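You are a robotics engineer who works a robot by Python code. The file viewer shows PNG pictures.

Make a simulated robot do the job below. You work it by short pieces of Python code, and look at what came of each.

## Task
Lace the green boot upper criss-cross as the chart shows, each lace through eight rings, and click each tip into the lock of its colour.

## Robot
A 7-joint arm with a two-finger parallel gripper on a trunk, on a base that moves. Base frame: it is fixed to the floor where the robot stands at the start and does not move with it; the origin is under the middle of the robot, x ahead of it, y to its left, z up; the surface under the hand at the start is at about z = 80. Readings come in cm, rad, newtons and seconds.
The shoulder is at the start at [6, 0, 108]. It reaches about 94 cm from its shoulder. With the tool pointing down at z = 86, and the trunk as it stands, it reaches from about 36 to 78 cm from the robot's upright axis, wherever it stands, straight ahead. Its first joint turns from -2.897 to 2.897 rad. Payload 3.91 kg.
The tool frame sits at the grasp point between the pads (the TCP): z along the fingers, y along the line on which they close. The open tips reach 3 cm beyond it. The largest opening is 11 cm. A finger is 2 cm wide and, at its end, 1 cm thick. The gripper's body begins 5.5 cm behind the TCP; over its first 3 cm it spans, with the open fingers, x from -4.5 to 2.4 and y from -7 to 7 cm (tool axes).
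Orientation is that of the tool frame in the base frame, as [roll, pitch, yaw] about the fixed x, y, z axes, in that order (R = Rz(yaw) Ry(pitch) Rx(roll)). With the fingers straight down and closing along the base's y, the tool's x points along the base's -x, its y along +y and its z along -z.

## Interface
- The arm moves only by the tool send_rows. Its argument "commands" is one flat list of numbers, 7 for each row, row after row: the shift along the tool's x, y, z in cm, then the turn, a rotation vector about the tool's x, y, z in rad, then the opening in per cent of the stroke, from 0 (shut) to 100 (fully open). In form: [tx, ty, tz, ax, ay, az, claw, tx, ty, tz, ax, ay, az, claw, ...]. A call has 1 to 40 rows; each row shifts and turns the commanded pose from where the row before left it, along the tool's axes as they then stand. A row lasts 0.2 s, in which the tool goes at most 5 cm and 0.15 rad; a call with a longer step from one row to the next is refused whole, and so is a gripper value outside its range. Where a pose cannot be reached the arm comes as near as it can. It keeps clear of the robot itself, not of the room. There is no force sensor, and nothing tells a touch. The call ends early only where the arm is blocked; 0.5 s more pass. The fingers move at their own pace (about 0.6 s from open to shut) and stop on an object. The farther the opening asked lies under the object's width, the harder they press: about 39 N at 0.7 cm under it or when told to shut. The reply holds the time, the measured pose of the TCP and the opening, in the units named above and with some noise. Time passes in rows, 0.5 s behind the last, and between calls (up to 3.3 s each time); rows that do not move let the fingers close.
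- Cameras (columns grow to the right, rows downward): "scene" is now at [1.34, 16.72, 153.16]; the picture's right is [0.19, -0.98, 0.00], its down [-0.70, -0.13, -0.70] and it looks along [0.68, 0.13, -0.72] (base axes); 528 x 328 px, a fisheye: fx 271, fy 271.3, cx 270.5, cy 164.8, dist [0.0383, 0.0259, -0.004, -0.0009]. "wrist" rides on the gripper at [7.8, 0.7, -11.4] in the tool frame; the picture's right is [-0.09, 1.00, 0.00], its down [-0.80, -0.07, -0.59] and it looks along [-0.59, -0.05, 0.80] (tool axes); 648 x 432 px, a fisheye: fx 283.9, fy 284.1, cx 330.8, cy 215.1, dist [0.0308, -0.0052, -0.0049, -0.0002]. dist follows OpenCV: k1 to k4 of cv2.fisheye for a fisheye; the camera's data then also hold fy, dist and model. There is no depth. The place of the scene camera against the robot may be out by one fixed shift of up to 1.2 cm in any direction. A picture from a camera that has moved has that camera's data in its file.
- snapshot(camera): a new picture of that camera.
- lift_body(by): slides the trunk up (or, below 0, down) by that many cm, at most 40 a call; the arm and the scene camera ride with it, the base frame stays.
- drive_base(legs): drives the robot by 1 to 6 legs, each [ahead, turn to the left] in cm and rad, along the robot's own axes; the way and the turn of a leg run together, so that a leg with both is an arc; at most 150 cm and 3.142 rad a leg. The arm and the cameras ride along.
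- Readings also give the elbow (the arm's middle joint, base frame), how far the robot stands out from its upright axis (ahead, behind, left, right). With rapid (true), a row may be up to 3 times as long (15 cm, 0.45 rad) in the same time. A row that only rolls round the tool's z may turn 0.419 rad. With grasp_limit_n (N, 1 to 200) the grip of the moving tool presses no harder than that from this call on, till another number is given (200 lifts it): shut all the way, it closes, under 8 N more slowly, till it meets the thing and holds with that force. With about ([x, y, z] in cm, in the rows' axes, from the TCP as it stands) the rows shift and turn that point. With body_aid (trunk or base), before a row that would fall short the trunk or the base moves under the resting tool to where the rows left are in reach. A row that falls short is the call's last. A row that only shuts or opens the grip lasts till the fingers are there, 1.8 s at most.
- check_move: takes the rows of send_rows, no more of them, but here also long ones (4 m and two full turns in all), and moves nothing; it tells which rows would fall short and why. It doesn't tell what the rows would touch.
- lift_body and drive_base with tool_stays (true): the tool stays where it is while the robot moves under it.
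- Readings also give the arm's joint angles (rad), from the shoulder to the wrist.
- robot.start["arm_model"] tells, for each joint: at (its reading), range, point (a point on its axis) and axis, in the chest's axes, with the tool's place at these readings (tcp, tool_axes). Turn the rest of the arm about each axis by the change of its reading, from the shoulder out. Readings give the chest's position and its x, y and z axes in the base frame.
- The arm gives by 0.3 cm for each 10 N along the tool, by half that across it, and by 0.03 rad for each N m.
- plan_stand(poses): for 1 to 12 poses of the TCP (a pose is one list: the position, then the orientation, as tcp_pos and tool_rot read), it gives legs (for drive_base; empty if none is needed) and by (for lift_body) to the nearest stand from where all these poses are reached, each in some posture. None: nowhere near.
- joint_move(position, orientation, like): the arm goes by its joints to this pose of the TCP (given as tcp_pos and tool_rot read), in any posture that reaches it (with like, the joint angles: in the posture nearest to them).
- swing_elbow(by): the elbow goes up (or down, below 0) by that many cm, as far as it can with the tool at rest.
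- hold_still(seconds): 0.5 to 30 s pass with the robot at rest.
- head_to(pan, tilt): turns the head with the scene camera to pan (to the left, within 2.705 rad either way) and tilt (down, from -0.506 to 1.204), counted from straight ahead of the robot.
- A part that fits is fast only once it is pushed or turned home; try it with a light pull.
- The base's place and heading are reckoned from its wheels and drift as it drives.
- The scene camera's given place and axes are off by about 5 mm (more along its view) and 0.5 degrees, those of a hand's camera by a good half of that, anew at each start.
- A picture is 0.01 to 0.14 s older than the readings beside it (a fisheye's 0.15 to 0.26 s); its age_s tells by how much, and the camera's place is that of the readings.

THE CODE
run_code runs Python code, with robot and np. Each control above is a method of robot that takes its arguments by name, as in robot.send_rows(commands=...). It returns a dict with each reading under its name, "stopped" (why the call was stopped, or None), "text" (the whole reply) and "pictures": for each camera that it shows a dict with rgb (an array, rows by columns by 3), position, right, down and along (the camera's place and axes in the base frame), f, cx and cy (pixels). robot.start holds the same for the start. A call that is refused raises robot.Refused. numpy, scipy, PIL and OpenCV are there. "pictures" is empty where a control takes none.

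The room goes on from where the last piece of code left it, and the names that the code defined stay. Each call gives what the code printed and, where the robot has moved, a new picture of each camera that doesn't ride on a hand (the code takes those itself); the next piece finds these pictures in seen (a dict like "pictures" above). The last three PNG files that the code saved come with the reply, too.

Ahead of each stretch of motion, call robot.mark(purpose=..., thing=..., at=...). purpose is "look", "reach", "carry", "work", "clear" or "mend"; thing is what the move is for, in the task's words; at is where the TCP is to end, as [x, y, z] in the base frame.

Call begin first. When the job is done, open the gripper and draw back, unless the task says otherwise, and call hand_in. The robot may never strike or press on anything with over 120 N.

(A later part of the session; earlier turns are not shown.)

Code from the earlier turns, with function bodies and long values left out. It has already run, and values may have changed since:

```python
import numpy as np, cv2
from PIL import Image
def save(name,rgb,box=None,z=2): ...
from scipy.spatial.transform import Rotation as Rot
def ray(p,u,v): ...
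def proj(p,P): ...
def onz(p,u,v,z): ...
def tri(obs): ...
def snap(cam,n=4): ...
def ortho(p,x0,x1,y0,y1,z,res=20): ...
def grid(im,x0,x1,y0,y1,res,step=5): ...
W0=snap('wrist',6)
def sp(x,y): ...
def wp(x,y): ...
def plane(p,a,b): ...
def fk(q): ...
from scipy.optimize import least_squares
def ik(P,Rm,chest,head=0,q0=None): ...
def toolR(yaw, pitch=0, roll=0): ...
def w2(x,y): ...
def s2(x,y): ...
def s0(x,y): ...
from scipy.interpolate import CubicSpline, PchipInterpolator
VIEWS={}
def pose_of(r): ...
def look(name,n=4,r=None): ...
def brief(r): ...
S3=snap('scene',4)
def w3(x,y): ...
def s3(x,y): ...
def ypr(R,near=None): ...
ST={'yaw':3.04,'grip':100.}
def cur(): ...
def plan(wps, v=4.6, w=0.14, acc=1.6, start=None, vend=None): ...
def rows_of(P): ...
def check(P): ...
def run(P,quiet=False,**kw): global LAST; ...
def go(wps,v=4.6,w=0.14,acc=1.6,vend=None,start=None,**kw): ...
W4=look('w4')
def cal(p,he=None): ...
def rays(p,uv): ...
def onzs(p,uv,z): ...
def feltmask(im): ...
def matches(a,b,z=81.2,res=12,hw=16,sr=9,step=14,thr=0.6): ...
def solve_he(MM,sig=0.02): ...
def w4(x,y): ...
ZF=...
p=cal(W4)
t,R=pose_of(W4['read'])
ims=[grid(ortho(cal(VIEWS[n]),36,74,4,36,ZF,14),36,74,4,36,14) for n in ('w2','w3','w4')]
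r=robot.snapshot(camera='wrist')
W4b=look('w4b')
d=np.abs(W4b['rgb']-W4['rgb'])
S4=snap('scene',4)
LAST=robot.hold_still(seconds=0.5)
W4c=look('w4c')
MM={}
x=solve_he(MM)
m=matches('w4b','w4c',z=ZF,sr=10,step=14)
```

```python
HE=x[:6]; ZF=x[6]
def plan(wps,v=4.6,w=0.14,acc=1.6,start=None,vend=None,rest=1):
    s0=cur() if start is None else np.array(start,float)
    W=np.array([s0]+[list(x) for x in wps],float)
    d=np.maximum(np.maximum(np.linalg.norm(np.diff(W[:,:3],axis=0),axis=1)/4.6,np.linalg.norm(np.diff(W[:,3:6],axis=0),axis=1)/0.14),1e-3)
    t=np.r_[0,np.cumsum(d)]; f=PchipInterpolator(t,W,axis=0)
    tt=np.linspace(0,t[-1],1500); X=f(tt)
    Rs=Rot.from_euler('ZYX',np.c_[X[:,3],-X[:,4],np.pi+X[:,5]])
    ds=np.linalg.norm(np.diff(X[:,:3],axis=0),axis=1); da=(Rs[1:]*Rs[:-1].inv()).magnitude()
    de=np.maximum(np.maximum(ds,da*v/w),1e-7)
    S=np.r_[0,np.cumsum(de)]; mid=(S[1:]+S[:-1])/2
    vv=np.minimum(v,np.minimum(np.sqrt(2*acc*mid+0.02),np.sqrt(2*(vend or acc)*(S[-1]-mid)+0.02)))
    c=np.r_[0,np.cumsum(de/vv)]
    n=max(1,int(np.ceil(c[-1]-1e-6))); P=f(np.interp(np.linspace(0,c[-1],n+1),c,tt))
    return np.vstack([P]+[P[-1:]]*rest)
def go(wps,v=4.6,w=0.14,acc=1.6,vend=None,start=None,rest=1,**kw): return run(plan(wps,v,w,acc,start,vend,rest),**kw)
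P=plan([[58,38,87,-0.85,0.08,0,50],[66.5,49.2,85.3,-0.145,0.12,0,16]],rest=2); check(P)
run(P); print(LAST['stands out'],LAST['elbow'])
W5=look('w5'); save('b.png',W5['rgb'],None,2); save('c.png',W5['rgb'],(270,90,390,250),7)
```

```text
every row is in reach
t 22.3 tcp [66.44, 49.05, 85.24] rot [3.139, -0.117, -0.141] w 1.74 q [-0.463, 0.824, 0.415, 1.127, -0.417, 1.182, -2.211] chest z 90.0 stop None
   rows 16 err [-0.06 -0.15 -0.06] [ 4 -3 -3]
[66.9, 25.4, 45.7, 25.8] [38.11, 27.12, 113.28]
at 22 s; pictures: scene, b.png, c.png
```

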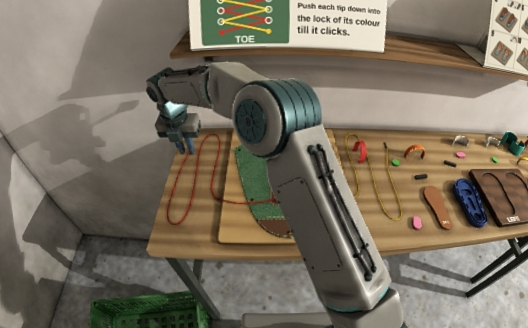

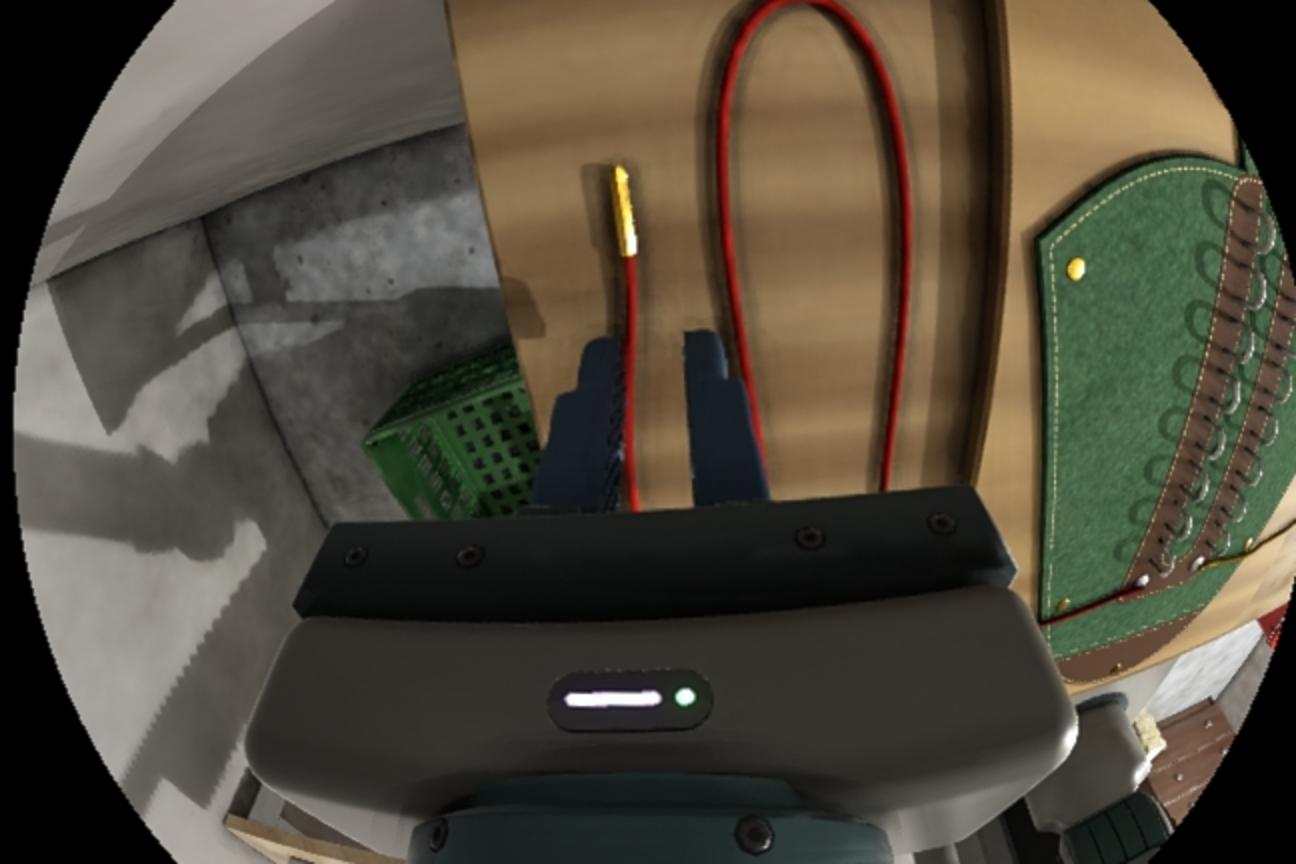

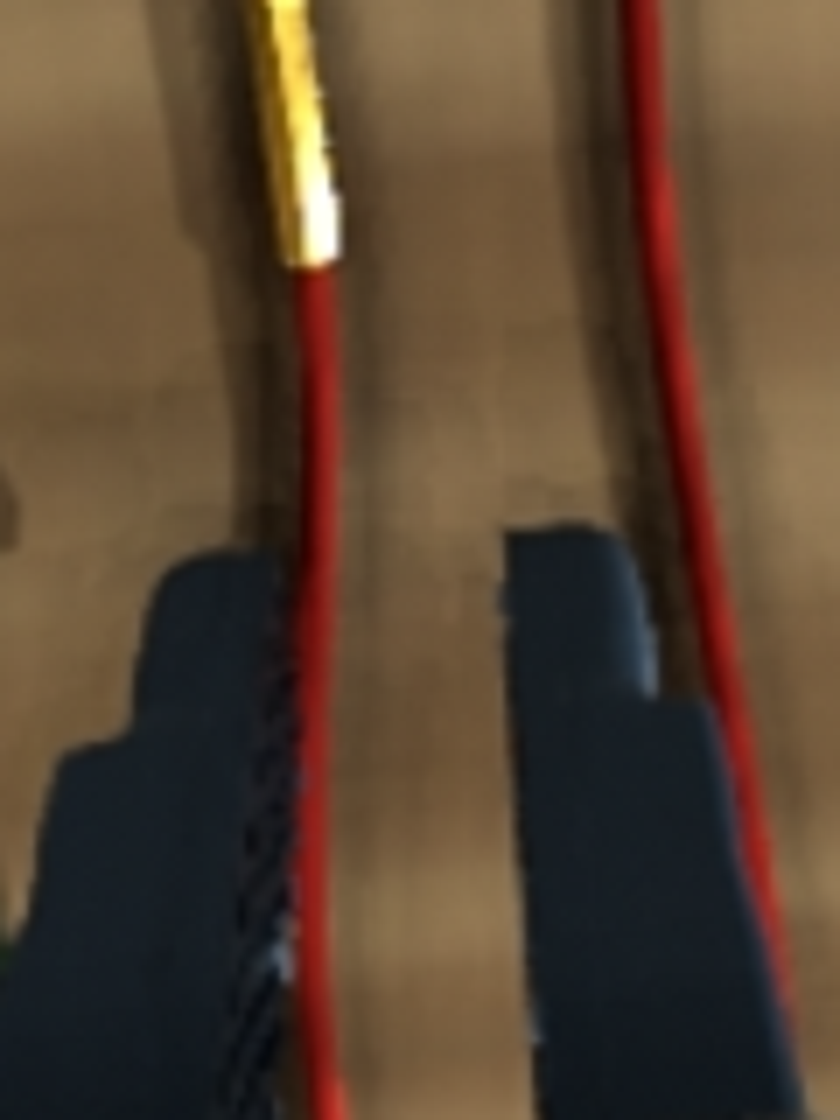

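```python
for a,b in [('w2','w5'),('w3','w5'),('w4c','w5')]:
    MM[a,b]=matches(a,b,z=ZF,sr=10,step=8,thr=0.55); print(a,b,len(MM[a,b]))
x=solve_he(MM); HE=x[:6]; ZF=x[6]
def o(n,x,y,z=2,off=(0,0)): return (cal(VIEWS[n]),off[0]+(x+.5)/z-.5,off[1]+(y+.5)/z-.5)
for n,ob in [('tip',[o('w5',620,165),o('w2',1060,414),o('w3',1157,541)]),('rear',[o('w5',630,256),o('w2',1064,396),o('w3',1168,521)]),
 ('tackL',[o('w5',1063,604),o('w3',1060,297),o('w2',917,197)]),('tack farL',[o('w5',1076,268),o('w3',1032,548)]),('anchor r',[o('w5',1143,580),o('w3',951,299),o('w2',838,196),])]:
    print(n,*tri(ob))
p=cal(W5)
print('floor line',onz(*o('w5',201,215),0),onz(*o('w5',464,125),0),onz(*o('w5',350,160),0))
print(tri([o('w2',1069,472),o('w3',1145,594)]))
ims=[grid(ortho(cal(VIEWS[n]),55,82,34,56,79.9,20),55,82,34,56,20) for n in ('w2','w3','w5')]
Image.fromarray(np.hstack(ims)).save('a.png')
t,R=pose_of(W5['read'])
print([proj(p,t+R@[1,sy*0.87,3]) for sy in (-1,1)], 'seen',(270+265/7-.5,90+548/7-.5),(270+505/7-.5,90+528/7-.5))
```

```text
w2 w5 80
w3 w5 33
w4c w5 9
he [ 0.11 -0.52 -0.17] [-3.24  5.87  2.77] z 80.752 sd [0.04 0.21 0.27] [0.9  1.31 1.65] 0.348 rms 0.46
[[ 0.03 -0.04  0.01  1.93  1.6   0.49]
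 [-0.04  0.06 -0.01 -1.33 -0.81 -0.46]
 [ 0.01  0.01 -0.04 -0.01 -0.55  0.64]
 [-0.01 -0.02  0.03 -0.15  0.27 -0.63]]
tip [72.27 49.14 79.7 ] [array([-3.1,  4.5]), array([-0.4,  0.2]), array([-1.2,  0.8])]
rear [69.73 49.19 79.83] [array([ 1. , -1.4]), array([ 0.8, -0.8]), array([-0.4,  0.6])]
tackL [48.69 31.25 80.81] [array([-0.1, -0. ]), array([-0.6,  1.2]), array([ 0.3, -0.8])]
tack farL [66.89 34.1  80.75] [array([-1. ,  0.9]), array([-0.5,  0.6])]
anchor r [48.12 25.25 80.84] [array([-0.4,  0.4]), array([-1.2,  0.9]), array([ 0.4, -0.3])]
floor line [ 90.09 141.62   0.  ] [83.56 79.3   0.  ] [ 85.48 102.1    0.  ]
(array([81.82, 53.6 , 79.04]), [array([-0.4,  0.3]), array([ 0.5, -0.4])])
[array([312.55, 168.95]), array([343.18, 166.47])] seen (307.35714285714283, 167.78571428571428) (341.6428571428571, 164.92857142857144)
at 22 s; pictures: a.png
```

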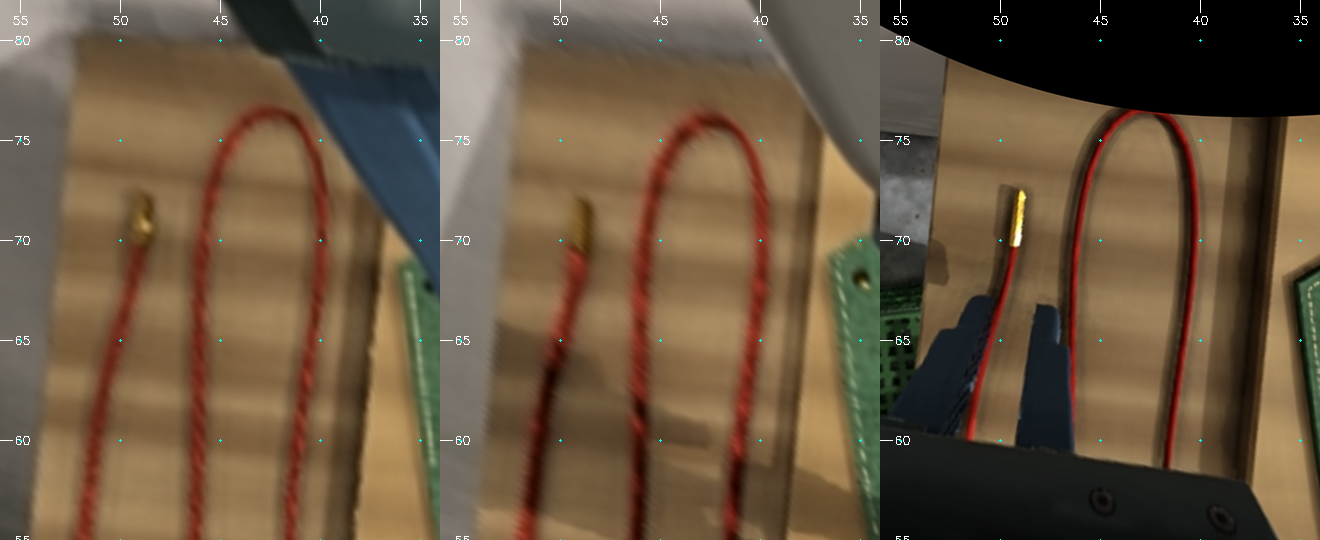

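```python
# nominal mount in the tool frame, from settled views
ms=[]
for n in ('w2','w4c','w5'):
    p=VIEWS[n]; t,R=pose_of(p['read']); ms.append(np.r_[R.T@(p['position']-t),R.T@p['right'],R.T@p['down'],R.T@p['along']])
print(np.array(ms).round(3)); m=np.mean(ms,0)
TC=dict(f=283.9,fy=284.1,cx=330.8,cy=215.1,dist=W5['dist'],position=m[:3],right=m[3:6],down=m[6:9],along=m[9:12])
FO=[(1,-5.5,234.19,175.81),(-1,-5.5,241.69,201.44),(1,5.5,418.94,160.56),(-1,5.5,416.44,188.31)]
def solve_he(MM,sig=0.03):
    names=sorted({n for k in MM for n in k})
    def f(x):
        cams={}
        for i,n in enumerate(names): cams[n]=cal(cal(VIEWS[n],x[:6]),x[9+6*i:15+6*i])
        r=[(onzs(cams[a],m[:,:2],x[6])-onzs(cams[b],m[:,2:],x[6]))[:,:2].ravel()/0.03/max(1,np.sqrt(len(m)/20)) for (a,b),m in MM.items() if len(m)]
        pv=x[9:].reshape(-1,6); tc=cal(TC,x[:6])
        fr=np.concatenate([proj(tc,[sx*x[7],y,x[8]])-[u,v] for sx,y,u,v in FO])/0.6
        return np.r_[np.concatenate(r),fr,(x[7]-1)/0.1,(x[8]-3)/0.05,x[:3]/0.35,x[3:6]/0.006,(pv[:,:3]/sig).ravel(),(pv[:,3:]/0.001).ravel()]
    s=least_squares(f,np.r_[HE,ZF,1,3,np.zeros(6*len(names))],loss='soft_l1',f_scale=2,x_scale='jac')
    sd=np.sqrt(np.diag(np.linalg.inv(s.jac.T@s.jac)))
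    print('he',s.x[:3],s.x[3:6]*1000,'z',s.x[6].round(3),'finger',s.x[7:9],'sd',sd[:3],sd[3:6]*1000,sd[6].round(3),'rms',np.sqrt(np.mean(s.fun**2)).round(2))
    print(names); print(np.c_[s.x[9:].reshape(-1,6)[:,:3],s.x[9:].reshape(-1,6)[:,3:]*1000])
    print([ (proj(cal(TC,s.x[:6]),[sx*s.x[7],y,s.x[8]])-[u,v]).round(1) for sx,y,u,v in FO])
    return s.x
x=solve_he(MM); HE=x[:6]; ZF=x[6]
for n,ob in [('tip',[o('w5',620,165),o('w2',1060,414),o('w3',1157,541)]),('rear',[o('w5',630,256),o('w2',1064,396),o('w3',1168,521)])]:
    print(n,*tri(ob))
for z in (79.5,79.7,79.9): print(onz(*o('w5',620,165),z),onz(*o('w5',630,256),z))
```

```text
[[  7.82   0.73 -11.45  -0.09   1.     0.    -0.8   -0.07  -0.59  -0.59  -0.05   0.81]
 [  7.82   0.75 -11.37  -0.09   1.     0.    -0.8   -0.07  -0.59  -0.59  -0.05   0.8 ]
 [  7.82   0.57 -11.54  -0.09   1.     0.    -0.8   -0.07  -0.59  -0.59  -0.05   0.8 ]]
he [ 0.15 -0.32 -0.41] [-3.57  6.04  3.1 ] z 81.11 finger [0.95 3.  ] sd [0.03 0.04 0.06] [1.12 1.26 1.37] 0.072 rms 0.41
['w2', 'w3', 'w4c', 'w5']
[[ 0.02 -0.05  0.02  2.47  1.4   0.59]
 [-0.04  0.04 -0.02 -1.39 -1.06 -0.56]
 [ 0.    0.03 -0.04 -0.29 -1.57  0.67]
 [-0.01 -0.03  0.04 -0.29  0.6  -0.68]]
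[array([ 0. , -0.2]), array([0.3, 0.1]), array([0.2, 0.1]), array([ 0.3, -0.1])]
tip [72.22 49.09 80.12] [array([-3.2,  4.5]), array([-0.4,  0.2]), array([-1.1,  0.9])]
rear [69.69 49.15 80.24] [array([ 0.9, -1.5]), array([ 0.7, -0.9]), array([-0.4,  0.7])]
[72.41 48.89 79.5 ] [69.46 49.31 79.5 ]
[72.42 48.87 79.7 ] [69.51 49.28 79.7 ]
[72.43 48.86 79.9 ] [69.55 49.26 79.9 ]
at 22 s; pictures: none, as the robot has not moved
```

```python
def from_tcp(p):
    t,R=pose_of(p['read']); q=dict(p)
    q['given']={k:p[k] for k in ('position','right','down','along')} if 'given' not in p else p['given']
    q['position']=t+R@TC['position']
    for k in ('right','down','along'): q[k]=R@TC[k]
    return q
np.set_printoptions(precision=3,suppress=True,linewidth=160)
print(np.array(ms).round(4))
V0=dict(VIEWS)
for n in list(VIEWS): VIEWS[n]=from_tcp(VIEWS[n])
x2=solve_he(MM)
for n in ('w2','w3','w4c','w5'):
    r=VIEWS[n]['read']; p,R,_,_=fk(np.array(r['joint angles'])); Rc=np.array(r['chest axes']).T
    print(n,Rc@p+r['chest position']-np.array(r['tcp_pos']))
```

```text
[[  7.822   0.726 -11.447  -0.088   0.996   0.001  -0.802  -0.07   -0.594  -0.592  -0.053   0.805]
 [  7.822   0.75  -11.366  -0.086   0.996   0.     -0.801  -0.069  -0.595  -0.593  -0.051   0.804]
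 [  7.82    0.573 -11.535  -0.088   0.996   0.001  -0.801  -0.07   -0.595  -0.593  -0.053   0.804]]
he [ 0.156 -0.343 -0.487] [-4.542  6.23   2.884] z 81.18 finger [0.952 3.002] sd [0.029 0.04  0.066] [1.096 1.219 1.308] 0.071 rms 0.38
['w2', 'w3', 'w4c', 'w5']
[[-0.005 -0.03   0.049  1.317 -0.131  0.468]
 [ 0.018  0.019 -0.061 -0.832  0.427 -0.029]
 [-0.012 -0.016 -0.032  0.593 -1.436 -0.492]
 [-0.017 -0.003  0.012 -0.512  0.704  0.07 ]]
[array([ 0.3, -0. ]), array([0.6, 0.3]), array([-0.3,  0.3]), array([-0.1,  0.1])]
w2 [ 0.016 -0.004  0.166]
w3 [-0.096 -0.021  0.029]
w4c [-0.06   0.002  0.009]
w5 [-0.066  0.126  0.06 ]
at 22 s; pictures: none, as the robot has not moved
```

```python
HE=x2[:6]; ZF=x2[6]
def look(name,n=3):
    p=snap('wrist',n); p['read']=LAST; p=from_tcp(p); VIEWS[name]=p; return cal(p)
def zoom(name,p,box=(270,100,390,220),z=8,pts=(),gain=1.0):
    im=np.clip(cv2.resize(p['rgb'][box[1]:box[3],box[0]:box[2]].astype(np.float32),None,fx=z,fy=z,interpolation=cv2.INTER_CUBIC)*gain,0,255).astype(np.uint8)
    for P in pts:
        uv=(proj(p,P)-box[:2]+.5)*z-.5; cv2.circle(im,tuple(int(round(a)) for a in uv),2,(0,255,255),-1)
    if name: Image.fromarray(im).save(name)
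    return im
def zp(x,y,box=(270,100),z=8): return (box[0]+(x+.5)/z-.5,box[1]+(y+.5)/z-.5)
tip=onz(*o('w5',620,165),80.22); rear=onz(*o('w5',630,256),80.22); print(tip,rear,np.linalg.norm(tip-rear))
d=(tip-rear)/np.linalg.norm(tip-rear); h=np.arctan2(d[1],d[0]); g=tip-3.05*d
P=plan([[g[0],g[1],83.55,h,0,0,13]],v=2,rest=2); check(P); run(P); print(LAST['stands out'])
W6=look('w6'); zoom('c.png',W6,pts=[tip,rear]); save('b.png',W6['rgb'],None,1.5)
```

```text
[72.48 48.7  80.22] [69.653 49.095 80.22 ] 2.8547231639196444
every row is in reach
t 23.4 tcp [69.24, 49.27, 83.73] rot [-3.135, 0.0, -0.14] w 1.43 q [-0.456, 0.986, 0.442, 0.859, -0.367, 1.354, -2.311] chest z 90.0 stop None
   rows 5 err [-0.22  0.15  0.18] [-1  0  7]
[71.3, 25.4, 45.9, 25.8]
at 23 s; pictures: scene, c.png, b.png
```

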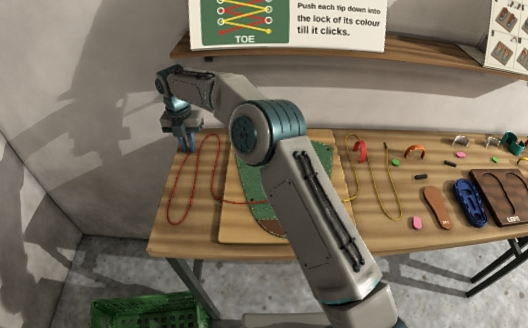

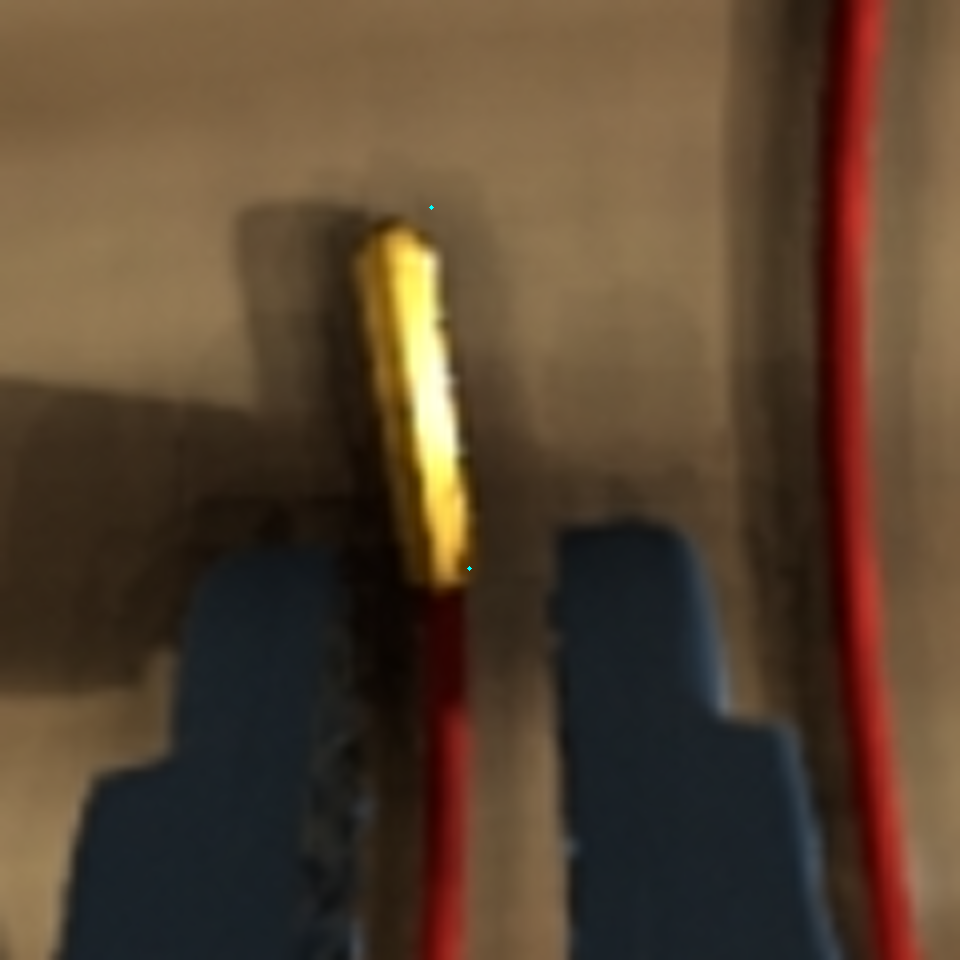

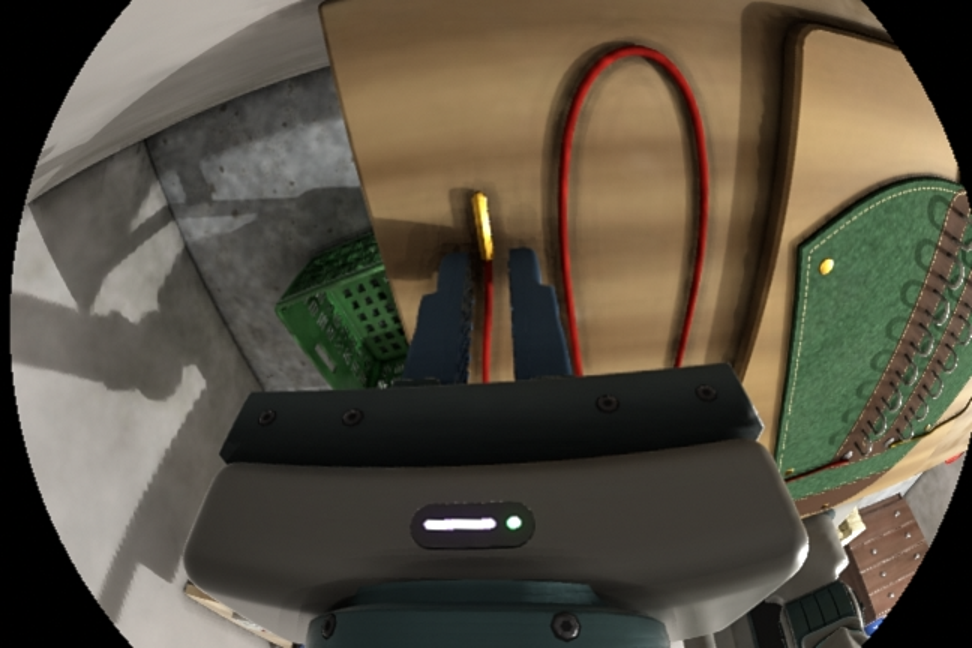

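```python
def given(p):
    q=dict(p); q.update(p['given']); return q
for n in list(VIEWS): VIEWS[n]=given(VIEWS[n])
for a,b in [('w5','w6'),('w2','w6')]:
    MM[a,b]=matches(a,b,z=ZF,sr=8,step=10,thr=0.55); print(a,b,len(MM[a,b]))
x=solve_he(MM); HE=x[:6]; ZF=x[6]
for n in ('w2','w3','w4c','w5','w6'):
    p=VIEWS[n]; r=p['read']; pk,R,_,_=fk(np.array(r['joint angles'])); Rc=np.array(r['chest axes']).T
    t,Rt=pose_of(r); C=np.array([p['right'],p['down'],p['along']]).T; C0=np.array([TC['right'],TC['down'],TC['along']]).T
    Rg=C@np.linalg.inv(C0); tg=p['position']-Rg@TC['position']
    print(n,'fk-tcp',Rc@pk+r['chest position']-t,'cam-tcp',tg-t,'rot cam-tcp',Rot.from_matrix(Rg@Rt.T).as_rotvec()*1000,'fk-tcp',Rot.from_matrix(Rc@R@Rt.T).as_rotvec()*1000)
W6=cal(VIEWS['w6'])
print(tri([o('w5',620,165),(W6,*zp(392,220))]),tri([o('w5',630,256),(W6,*zp(441,588))]))
print(onz(W6,*zp(392,220),80.22),onz(W6,*zp(441,588),80.22),onz(*o('w5',620,165),80.22),onz(*o('w5',630,256),80.22))
```

```text
w5 w6 123
w2 w6 47
he [ 0.133 -0.318 -0.405] [-3.541  7.437  1.404] z 81.074 finger [0.946 2.997] sd [0.028 0.039 0.064] [0.958 1.102 1.237] 0.07 rms 0.41
['w2', 'w3', 'w4c', 'w5', 'w6']
[[ 0.012 -0.049  0.011  2.273  1.611  0.831]
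 [-0.033  0.041 -0.013 -1.354 -1.105 -0.437]
 [-0.002  0.035 -0.029 -0.371 -1.734  0.647]
 [-0.079 -0.018  0.105 -0.673  0.674 -0.505]
 [ 0.052 -0.001 -0.022  0.329 -0.013 -0.697]]
[array([-0. , -0.4]), array([ 0.2, -0.1]), array([0.3, 0.2]), array([ 0.3, -0. ])]
w2 fk-tcp [ 0.016 -0.004  0.166] cam-tcp [-0.009  0.035 -0.009] rot cam-tcp [-0.24   1.015 -0.652] fk-tcp [-0.24   0.449  0.829]
w3 fk-tcp [-0.096 -0.021  0.029] cam-tcp [-0.164  0.219  0.007] rot cam-tcp [ 1.365 -0.156  0.051] fk-tcp [-0.267  1.406 -0.74 ]
w4c fk-tcp [-0.06   0.002  0.009] cam-tcp [-0.084  0.016 -0.08 ] rot cam-tcp [0.612 0.426 1.583] fk-tcp [1.175 1.273 1.868]
w5 fk-tcp [-0.066  0.126  0.06 ] cam-tcp [0.002 0.12  0.088] rot cam-tcp [ 0.304  0.376 -0.909] fk-tcp [-0.588  1.137  0.531]
w6 fk-tcp [-0.056  0.08  -0.015] cam-tcp [ 0.039  0.054 -0.086] rot cam-tcp [ 1.673  0.641 -2.841] fk-tcp [1.401 1.083 0.246]
(array([72.446, 48.951, 80.149]), [array([-1.7,  0.2]), array([ 1.8, -0.2])]) (array([69.63 , 49.305, 80.304]), [array([-1.2,  0.2]), array([ 1.3, -0.2])])
[72.481 49.042 80.22 ] [69.593 49.394 80.22 ] [72.436 48.845 80.22 ] [69.604 49.237 80.22 ]
at 23 s; pictures: none, as the robot has not moved
```

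```python
C0=np.array([TC['right'],TC['down'],TC['along']]).T
U,_,Vt=np.linalg.svd(C0); C0=U@Vt; TC['right'],TC['down'],TC['along']=C0.T
def look(name,n=3):
    p=snap('wrist',n); p['read']=LAST; VIEWS[name]=p; return cal(p)
def tool_of(p):
    # tool pose that belongs to a calibrated view
    tc=cal(TC); Ct=np.array([tc['right'],tc['down'],tc['along']]).T
    R=np.array([p['right'],p['down'],p['along']]).T@Ct.T; t=p['position']-R@tc['position']
    return np.r_[t,ypr(R,ST['yaw']),ST['grip']]
s=tool_of(W6); print(s,cur())
tip=onz(W6,*zp(392,220),80.22); rear=onz(W6,*zp(441,588),80.22)
d=(tip-rear)/np.linalg.norm(tip-rear); h=np.arctan2(d[1],d[0]); g=tip-3.05*d
s[2]=83.67
P=plan([[g[0],g[1],83.0,h,0,0,13]],v=1,start=s,rest=1)
P=np.vstack([P,np.r_[P[-1,:6],0],np.r_[P[-1,:6],0]])
run(P,grasp_limit_n=15)
W7=look('w7'); zoom('c.png',W7,pts=[tip,rear]); print(tool_of(W7))
```

```text
[69.279 49.323 83.644 -0.143 -0.001  0.008 13.   ] [69.24  49.27  83.73  -0.14  -0.     0.007 13.   ]
t 25.4 tcp [69.53, 49.38, 82.98] rot [3.133, 0.001, -0.118] w 0.46 q [-0.464, 1.009, 0.436, 0.831, -0.38, 1.368, -2.334] chest z 90.0 stop None
   rows 5 err [ 0.08 -0.03 -0.02] [ 3 -1 -9]
[69.435 49.262 82.88  -0.119 -0.001 -0.01   0.   ]
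at 25 s; pictures: scene, c.png
```

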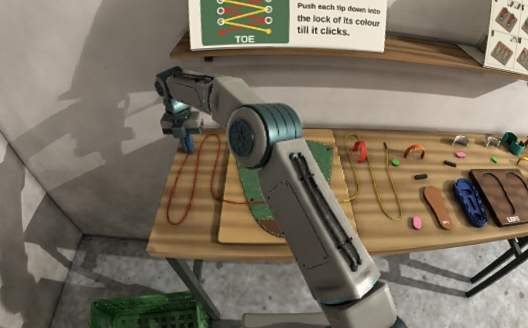

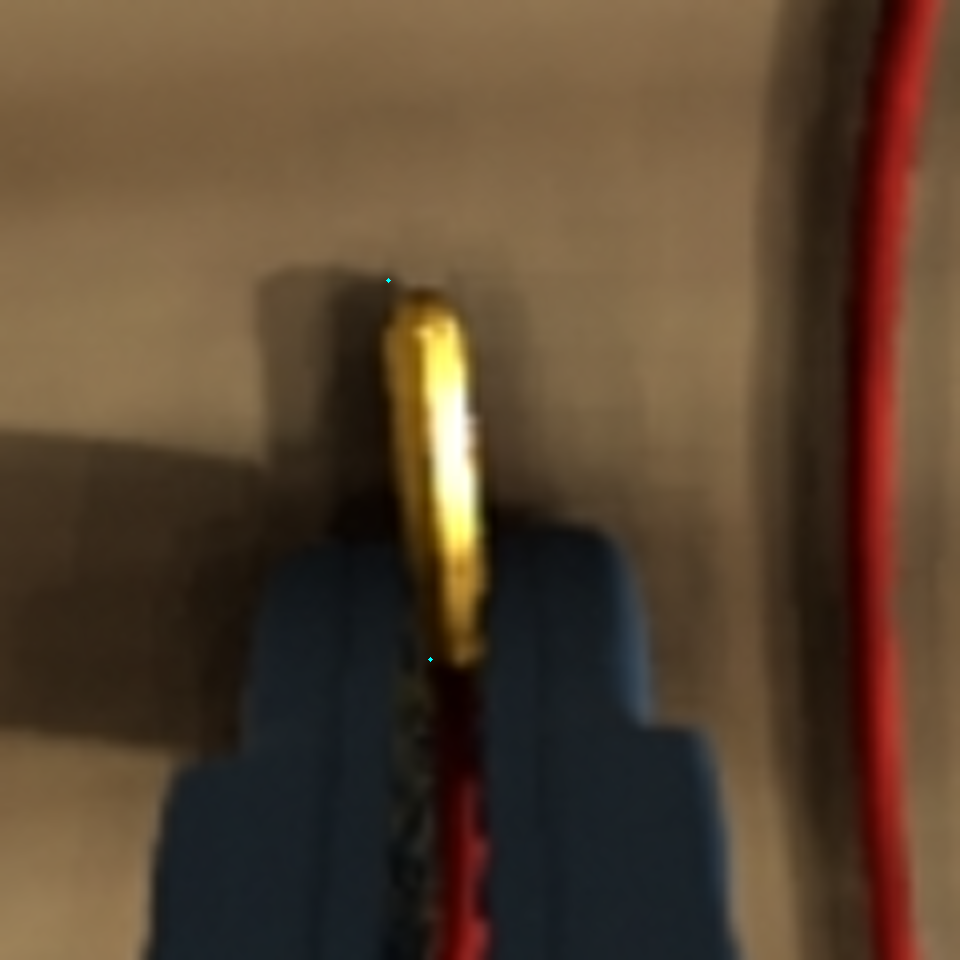

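```python
for a,b in [('w6','w7'),('w5','w7'),('w2','w7')]:
    MM[a,b]=matches(a,b,z=ZF,sr=8,step=10,thr=0.55); print(a,b,len(MM[a,b]))
x=solve_he(MM,sig=0.07); HE=x[:6]; ZF=x[6]
names=sorted({n for k in MM for n in k})
REF={n:cal(cal(VIEWS[n]),x[9+6*i:15+6*i]) for i,n in enumerate(names)}
# ring model: x0,y0 (centre line at ring 1), heading, half gap, pitch, radius, straight height, base z
def ringpts(m,k,side,n=25):
    u=np.array([np.cos(m[2]),np.sin(m[2]),0]); v=np.array([-u[1],u[0],0]); c=np.array([m[0],m[1],m[7]])+u*m[4]*(k-1)+v*side*m[3]
    a=np.linspace(0,np.pi,n-8); zz=np.linspace(0.08,m[6],5)[:-1]
    L=np.vstack([np.c_[np.full(4,m[5]),zz],np.c_[m[5]*np.cos(a),m[6]+m[5]*np.sin(a)],np.c_[np.full(4,-m[5]),zz[::-1]]])
    return c+L[:,:1]*u+L[:,1:]*[0,0,1]
from scipy.ndimage import map_coordinates
from scipy.optimize import minimize
def white(p,s): return cv2.GaussianBlur(p['rgb'].astype(np.float32)[...,2],(0,0),s)
def score(m,ims):
    s=0
    for n,im,rs,wt in ims:
        uv=proj(REF[n],np.vstack([ringpts(m,k,sd) for k,sd in rs])); s+=wt*map_coordinates(im,[uv[:,1],uv[:,0]],order=1).mean()
    return -s
m=np.array([50.2,22.5,-0.1,2.5,2.4,0.8,1.0,ZF+0.15])
use=[('w4c',[(k,-1) for k in (1,2,3,4,6,7,8)]+[(k,1) for k in (1,2,3,4,8)],2),('w2',[(k,-1) for k in range(1,9)]+[(k,1) for k in (1,2,3,7,8)],1),('w3',[(1,1),(2,-1),(3,-1)],0.7)]
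for sg in (4,2.5,1.5,0.8):
    ims=[(n,white(REF[n],sg),rs,wt) for n,rs,wt in use]
    sc=np.array([.1,.1,.005,.1,.02,.03 if sg<3 else 1e-4,.1 if sg<3 else 1e-4])
    r=minimize(lambda d:score(m+np.r_[d*sc,0],ims),np.zeros(7),method='Nelder-Mead',options=dict(initial_simplex=np.vstack([np.zeros(7),np.eye(7)]),maxiter=1500,xatol=1e-2,fatol=1e-3)); m=m+np.r_[r.x*sc,0]; print(m,r.fun)
RM=m
allp=np.vstack([ringpts(m,k,s,17) for k in range(1,9) for s in (1,-1)])
zoom('a.png',REF['w4c'],(90,130,410,260),4,allp); zoom('b.png',REF['w3'],(390,140,510,255),7,allp); zoom('c.png',REF['w6'],(540,100,648,350),5,allp,1.3)
```

```text
w6 w7 120
w5 w7 122
w2 w7 47
he [ 0.152 -0.329 -0.413] [-4.101  6.883  1.512] z 81.112 finger [0.946 2.999] sd [0.031 0.039 0.067] [0.918 1.295 1.515] 0.08 rms 0.34
['w2', 'w3', 'w4c', 'w5', 'w6', 'w7']
[[ 0.01  -0.116  0.013  0.649  2.047  1.099]
 [-0.038  0.076 -0.012 -0.799 -0.589 -0.367]
 [-0.015  0.071 -0.045 -0.148 -1.622  0.407]
 [-0.053 -0.006  0.141 -0.656  1.737 -0.189]
 [ 0.099  0.015  0.008  0.216  0.402 -0.252]
 [-0.031 -0.035 -0.069  0.476 -1.711 -0.727]]
[array([-0.1, -0.3]), array([ 0.1, -0. ]), array([0.1, 0.2]), array([0.2, 0. ])]
[49.88  22.599 -0.094  2.558  2.507 -0.004  1.624 81.262] -379.9425048828125
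[49.78  22.841 -0.089  2.615  2.555 -0.014  1.053 81.262] -481.0764465332031
[49.685 22.725 -0.087  2.581  2.533 -0.004  1.164 81.262] -602.8998413085938
[49.651 22.722 -0.09   2.592  2.519 -0.     1.142 81.262] -720.93701171875
at 25 s; pictures: a.png, b.png, c.png
```

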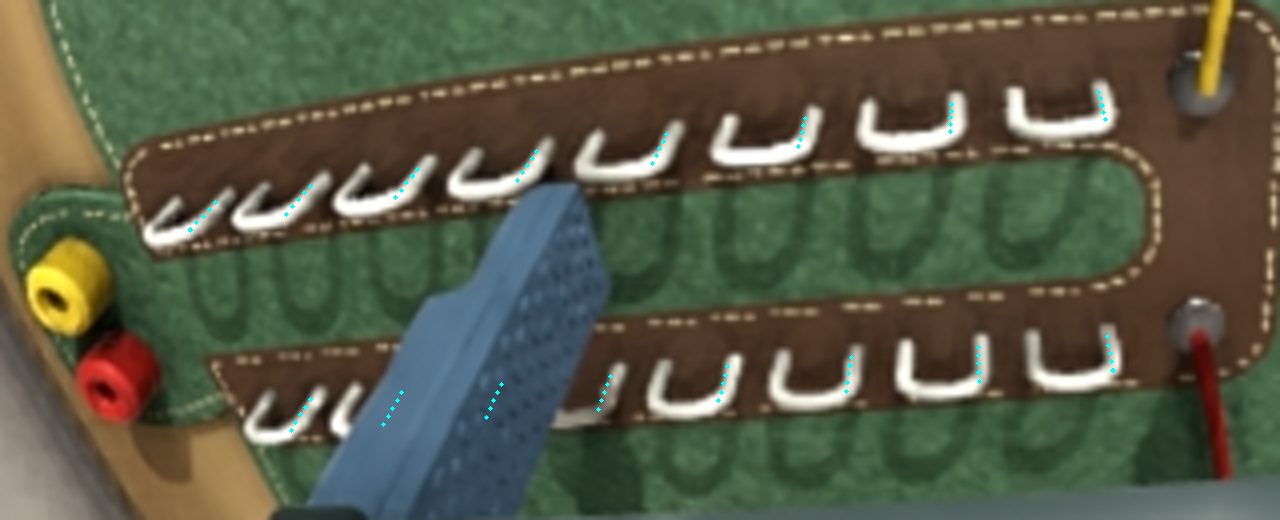

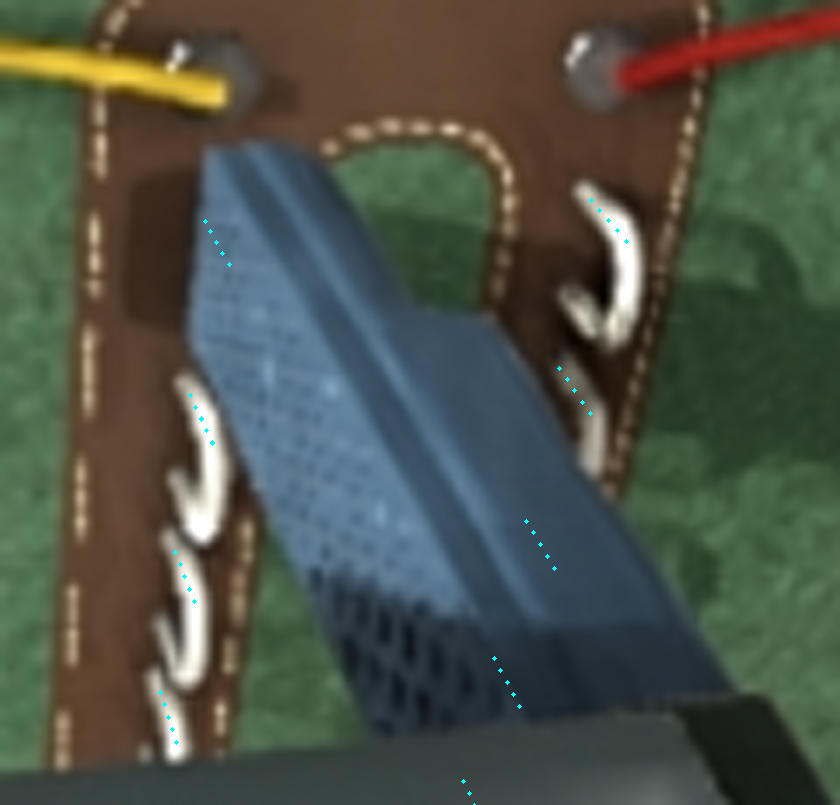

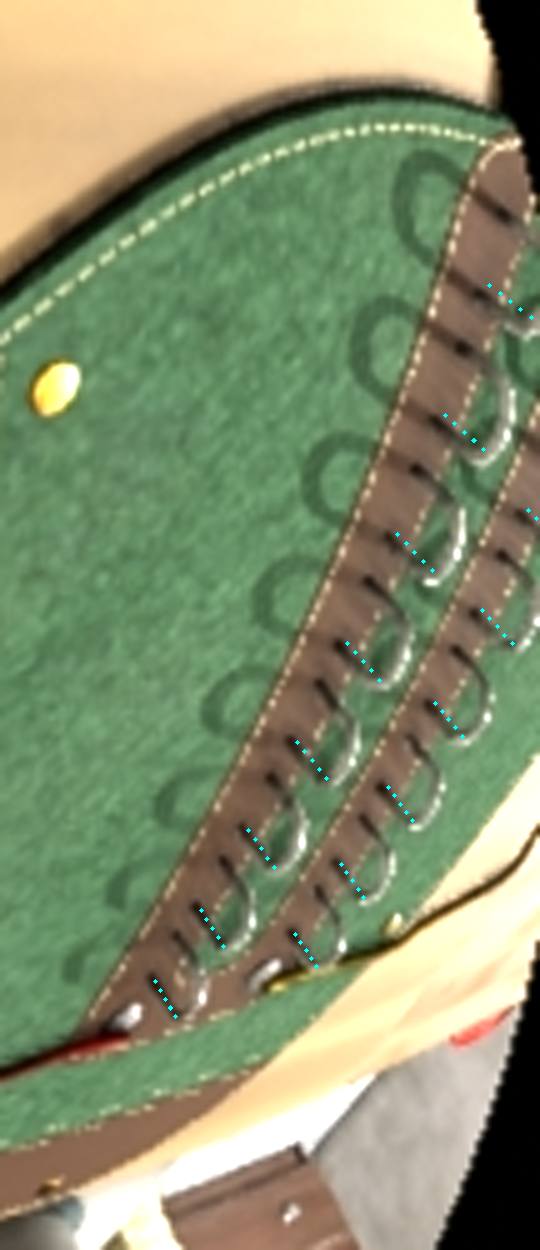

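```python
m=np.array([49.65+0.8,22.72-0.07,-0.09,2.59,2.52,0.8,1.1,81.2])
for sg in (1.2,0.7):
    ims=[(n,white(REF[n],sg),rs,wt) for n,rs,wt in use]
    sc=np.array([.04,.04,.002,.04,.01,.02,.05])
    r=minimize(lambda d:score(m+np.r_[d*sc,0],ims),np.zeros(7),method='Nelder-Mead',options=dict(initial_simplex=np.vstack([np.zeros(7),np.eye(7)]),maxiter=1500,xatol=1e-2,fatol=1e-3)); m=m+np.r_[r.x*sc,0]; print(m,r.fun)
RM=m
allp=np.vstack([ringpts(m,k,s,17) for k in range(1,9) for s in (1,-1)])
zoom('a.png',REF['w4c'],(90,130,410,260),4,allp); zoom('b.png',REF['w3'],(390,140,510,255),7,allp); zoom('c.png',REF['w6'],(540,100,648,350),5,allp,1.3)
```

```text
[50.353 22.71  -0.093  2.6    2.504  0.726  0.694 81.2  ] -629.681396484375
[50.34  22.679 -0.092  2.596  2.504  0.739  0.724 81.2  ] -709.3836059570312
at 25 s; pictures: a.png, b.png, c.png
```

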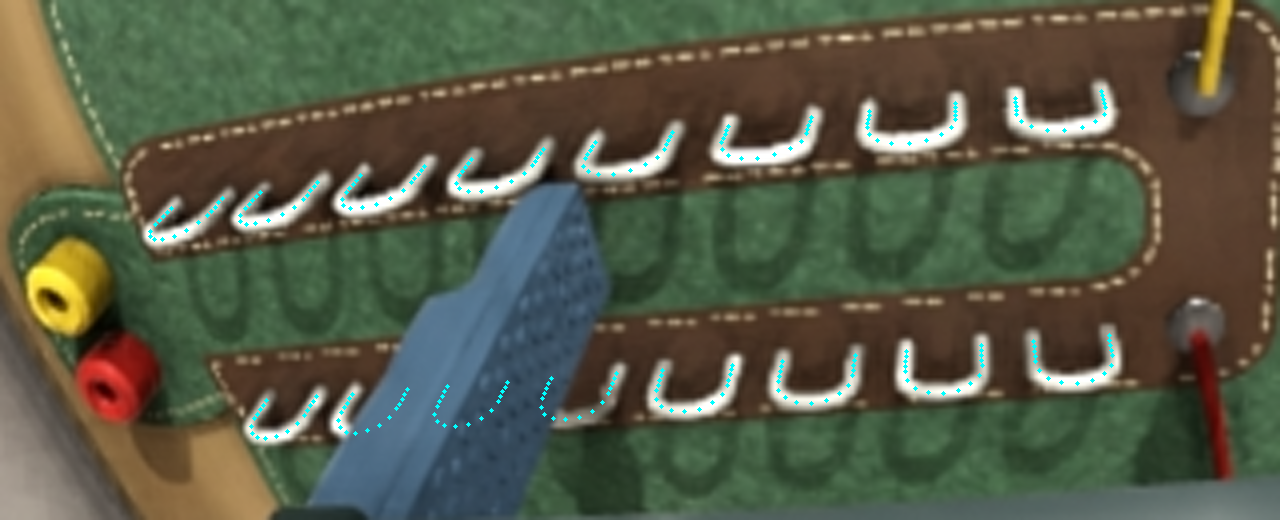

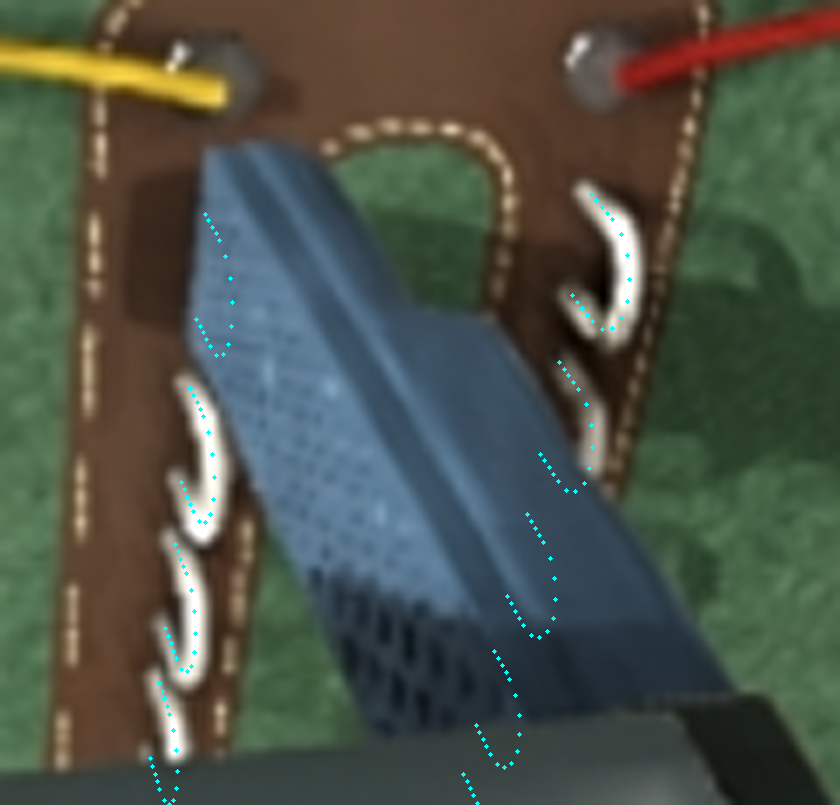

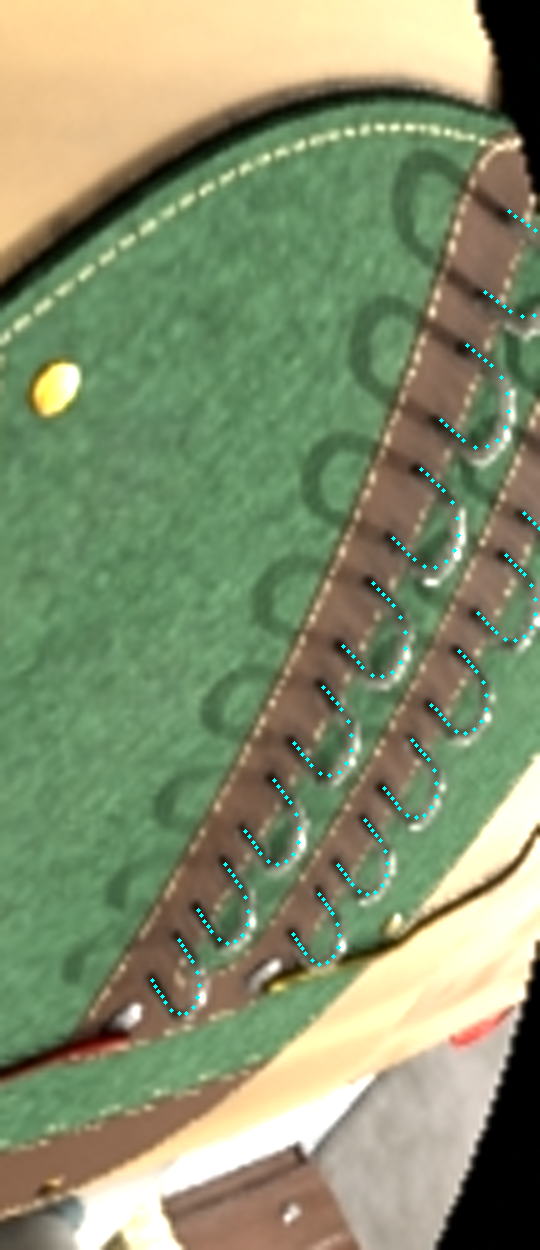

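```python
RM=np.array([50.34,22.68,-0.092,2.6,2.5,0.75,0.8,81.15]); ZL=81.15
H=RM[2]; UU=np.array([np.cos(H),np.sin(H),0]); VV=np.array([-UU[1],UU[0],0]); OO=np.array([RM[0],RM[1],0])
def B(u,v,z): return OO+u*UU+v*VV+np.array([0,0,z])
def toB(P): P=np.asarray(P)[...,:3]-OO; return np.stack([P@UU,P@VV,P[...,2]],-1)
def Wp(u,v,z,yaw,pitch=0,roll=0,g=0): return np.r_[B(u,v,z),yaw+H,pitch,roll,g]
def bo(p,u0,u1,v0,v1,z,res=20,step=5,gain=1.0):
    us=u1-np.arange(int((u1-u0)*res))/res; vs=v1-np.arange(int((v1-v0)*res))/res
    Ug,Vg=np.meshgrid(us,vs,indexing='ij'); P=OO+Ug[...,None]*UU+Vg[...,None]*VV+[0,0,z]
    uv=proj(p,P).astype(np.float32); im=np.clip(cv2.remap(p['rgb'].astype(np.float32),uv[...,0],uv[...,1],cv2.INTER_CUBIC)*gain,0,255).astype(np.uint8)
    return grid(im,u0,u1,v0,v1,res,step) if step else im
p=REF['w2']
def trace(p,pts,col):
    pts=np.array(pts,float); f=p['rgb']
    sc={'r':f[...,0]-1.0*f[...,1]-0.6*f[...,2],'y':0.5*(f[...,0]+f[...,1])-1.6*f[...,2]}[col]; sc=cv2.GaussianBlur(sc.astype(np.float32),(0,0),0.8)
    t=np.r_[0,np.cumsum(np.linalg.norm(np.diff(pts,axis=0),axis=1))]; cs=CubicSpline(t,pts); tt=np.linspace(0,t[-1],90); q=cs(tt); n=cs(tt,1)[:,::-1]*[1,-1]; n/=np.linalg.norm(n,axis=1)[:,None]
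    off=np.linspace(-2.5,2.5,21); val=np.array([map_coordinates(sc,[(q+n*a)[:,1],(q+n*a)[:,0]],order=1) for a in off])
    from scipy.ndimage import gaussian_filter1d
    o_=gaussian_filter1d(off[val.argmax(0)],1.0); o_[[0,-1]]=0; q=q+n*o_[:,None]
    X=onzs(p,q,80.2); on=np.abs(toB(X)[:,1])<17; X[on]=onzs(p,q[on],81.3)
    return X,np.linalg.norm(np.diff(X,axis=0),axis=1).sum()
red=(np.array([(843,196),(890,187),(940,184),(990,194),(1017,215),(1024,255),(1010,325),(990,395),(984,435),(999,458),(1024,437),(1045,380),(1060,290),(1072,205),(1090,148),(1112,128),(1130,155),(1124,225),(1098,305),(1072,370),(1060,414)])+.5)/2-.5
X,Lr=trace(p,red,'r'); print('red',Lr)
yel=(np.array([(770,200),(720,194),(660,192),(600,202),(555,228),(541,275),(553,345),(572,410),(580,465),(560,496),(530,478),(510,425),(490,340),(473,255),(450,185),(415,156),(394,185),(405,260),(428,335)])+.5)/2-.5
Y,Ly=trace(p,yel,'y'); ytip=onz(cal(W0),272,240.5,80.2); print('yellow',Ly+np.linalg.norm(Y[-1]-ytip),ytip)
im=bo(p,-20,30,-40,35,80.2,16)
for P in np.vstack([toB(X),toB(Y)]): cv2.circle(im,(int((35-P[1])*16),int((30-P[0])*16)),2,(255,255,255),-1)
Image.fromarray(im).save('a.png')
print('shelf',toB([66.9,47.7,111]),'locks',toB(tri([(REF['w4c'],90+52/4-.5,130+297/4-.5),(REF['w2'],360+215/7-.5,80+1115/7-.5)])[0]),toB(tri([(REF['w4c'],90+108/4-.5,130+387/4-.5),(REF['w2'],360+317/7-.5,80+1110/7-.5)])[0]))
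print('shoulder',toB([10.5,14.8,90]))
```

```text
red 107.73308392989588
yellow 107.59524242704936 [ 67.087 -11.407  80.2  ]
shelf [ 14.191  26.436 111.   ] locks [21.915 -1.507 82.381] [22.391  1.347 81.922]
shoulder [-38.948 -11.507  90.   ]
at 25 s; pictures: a.png
```

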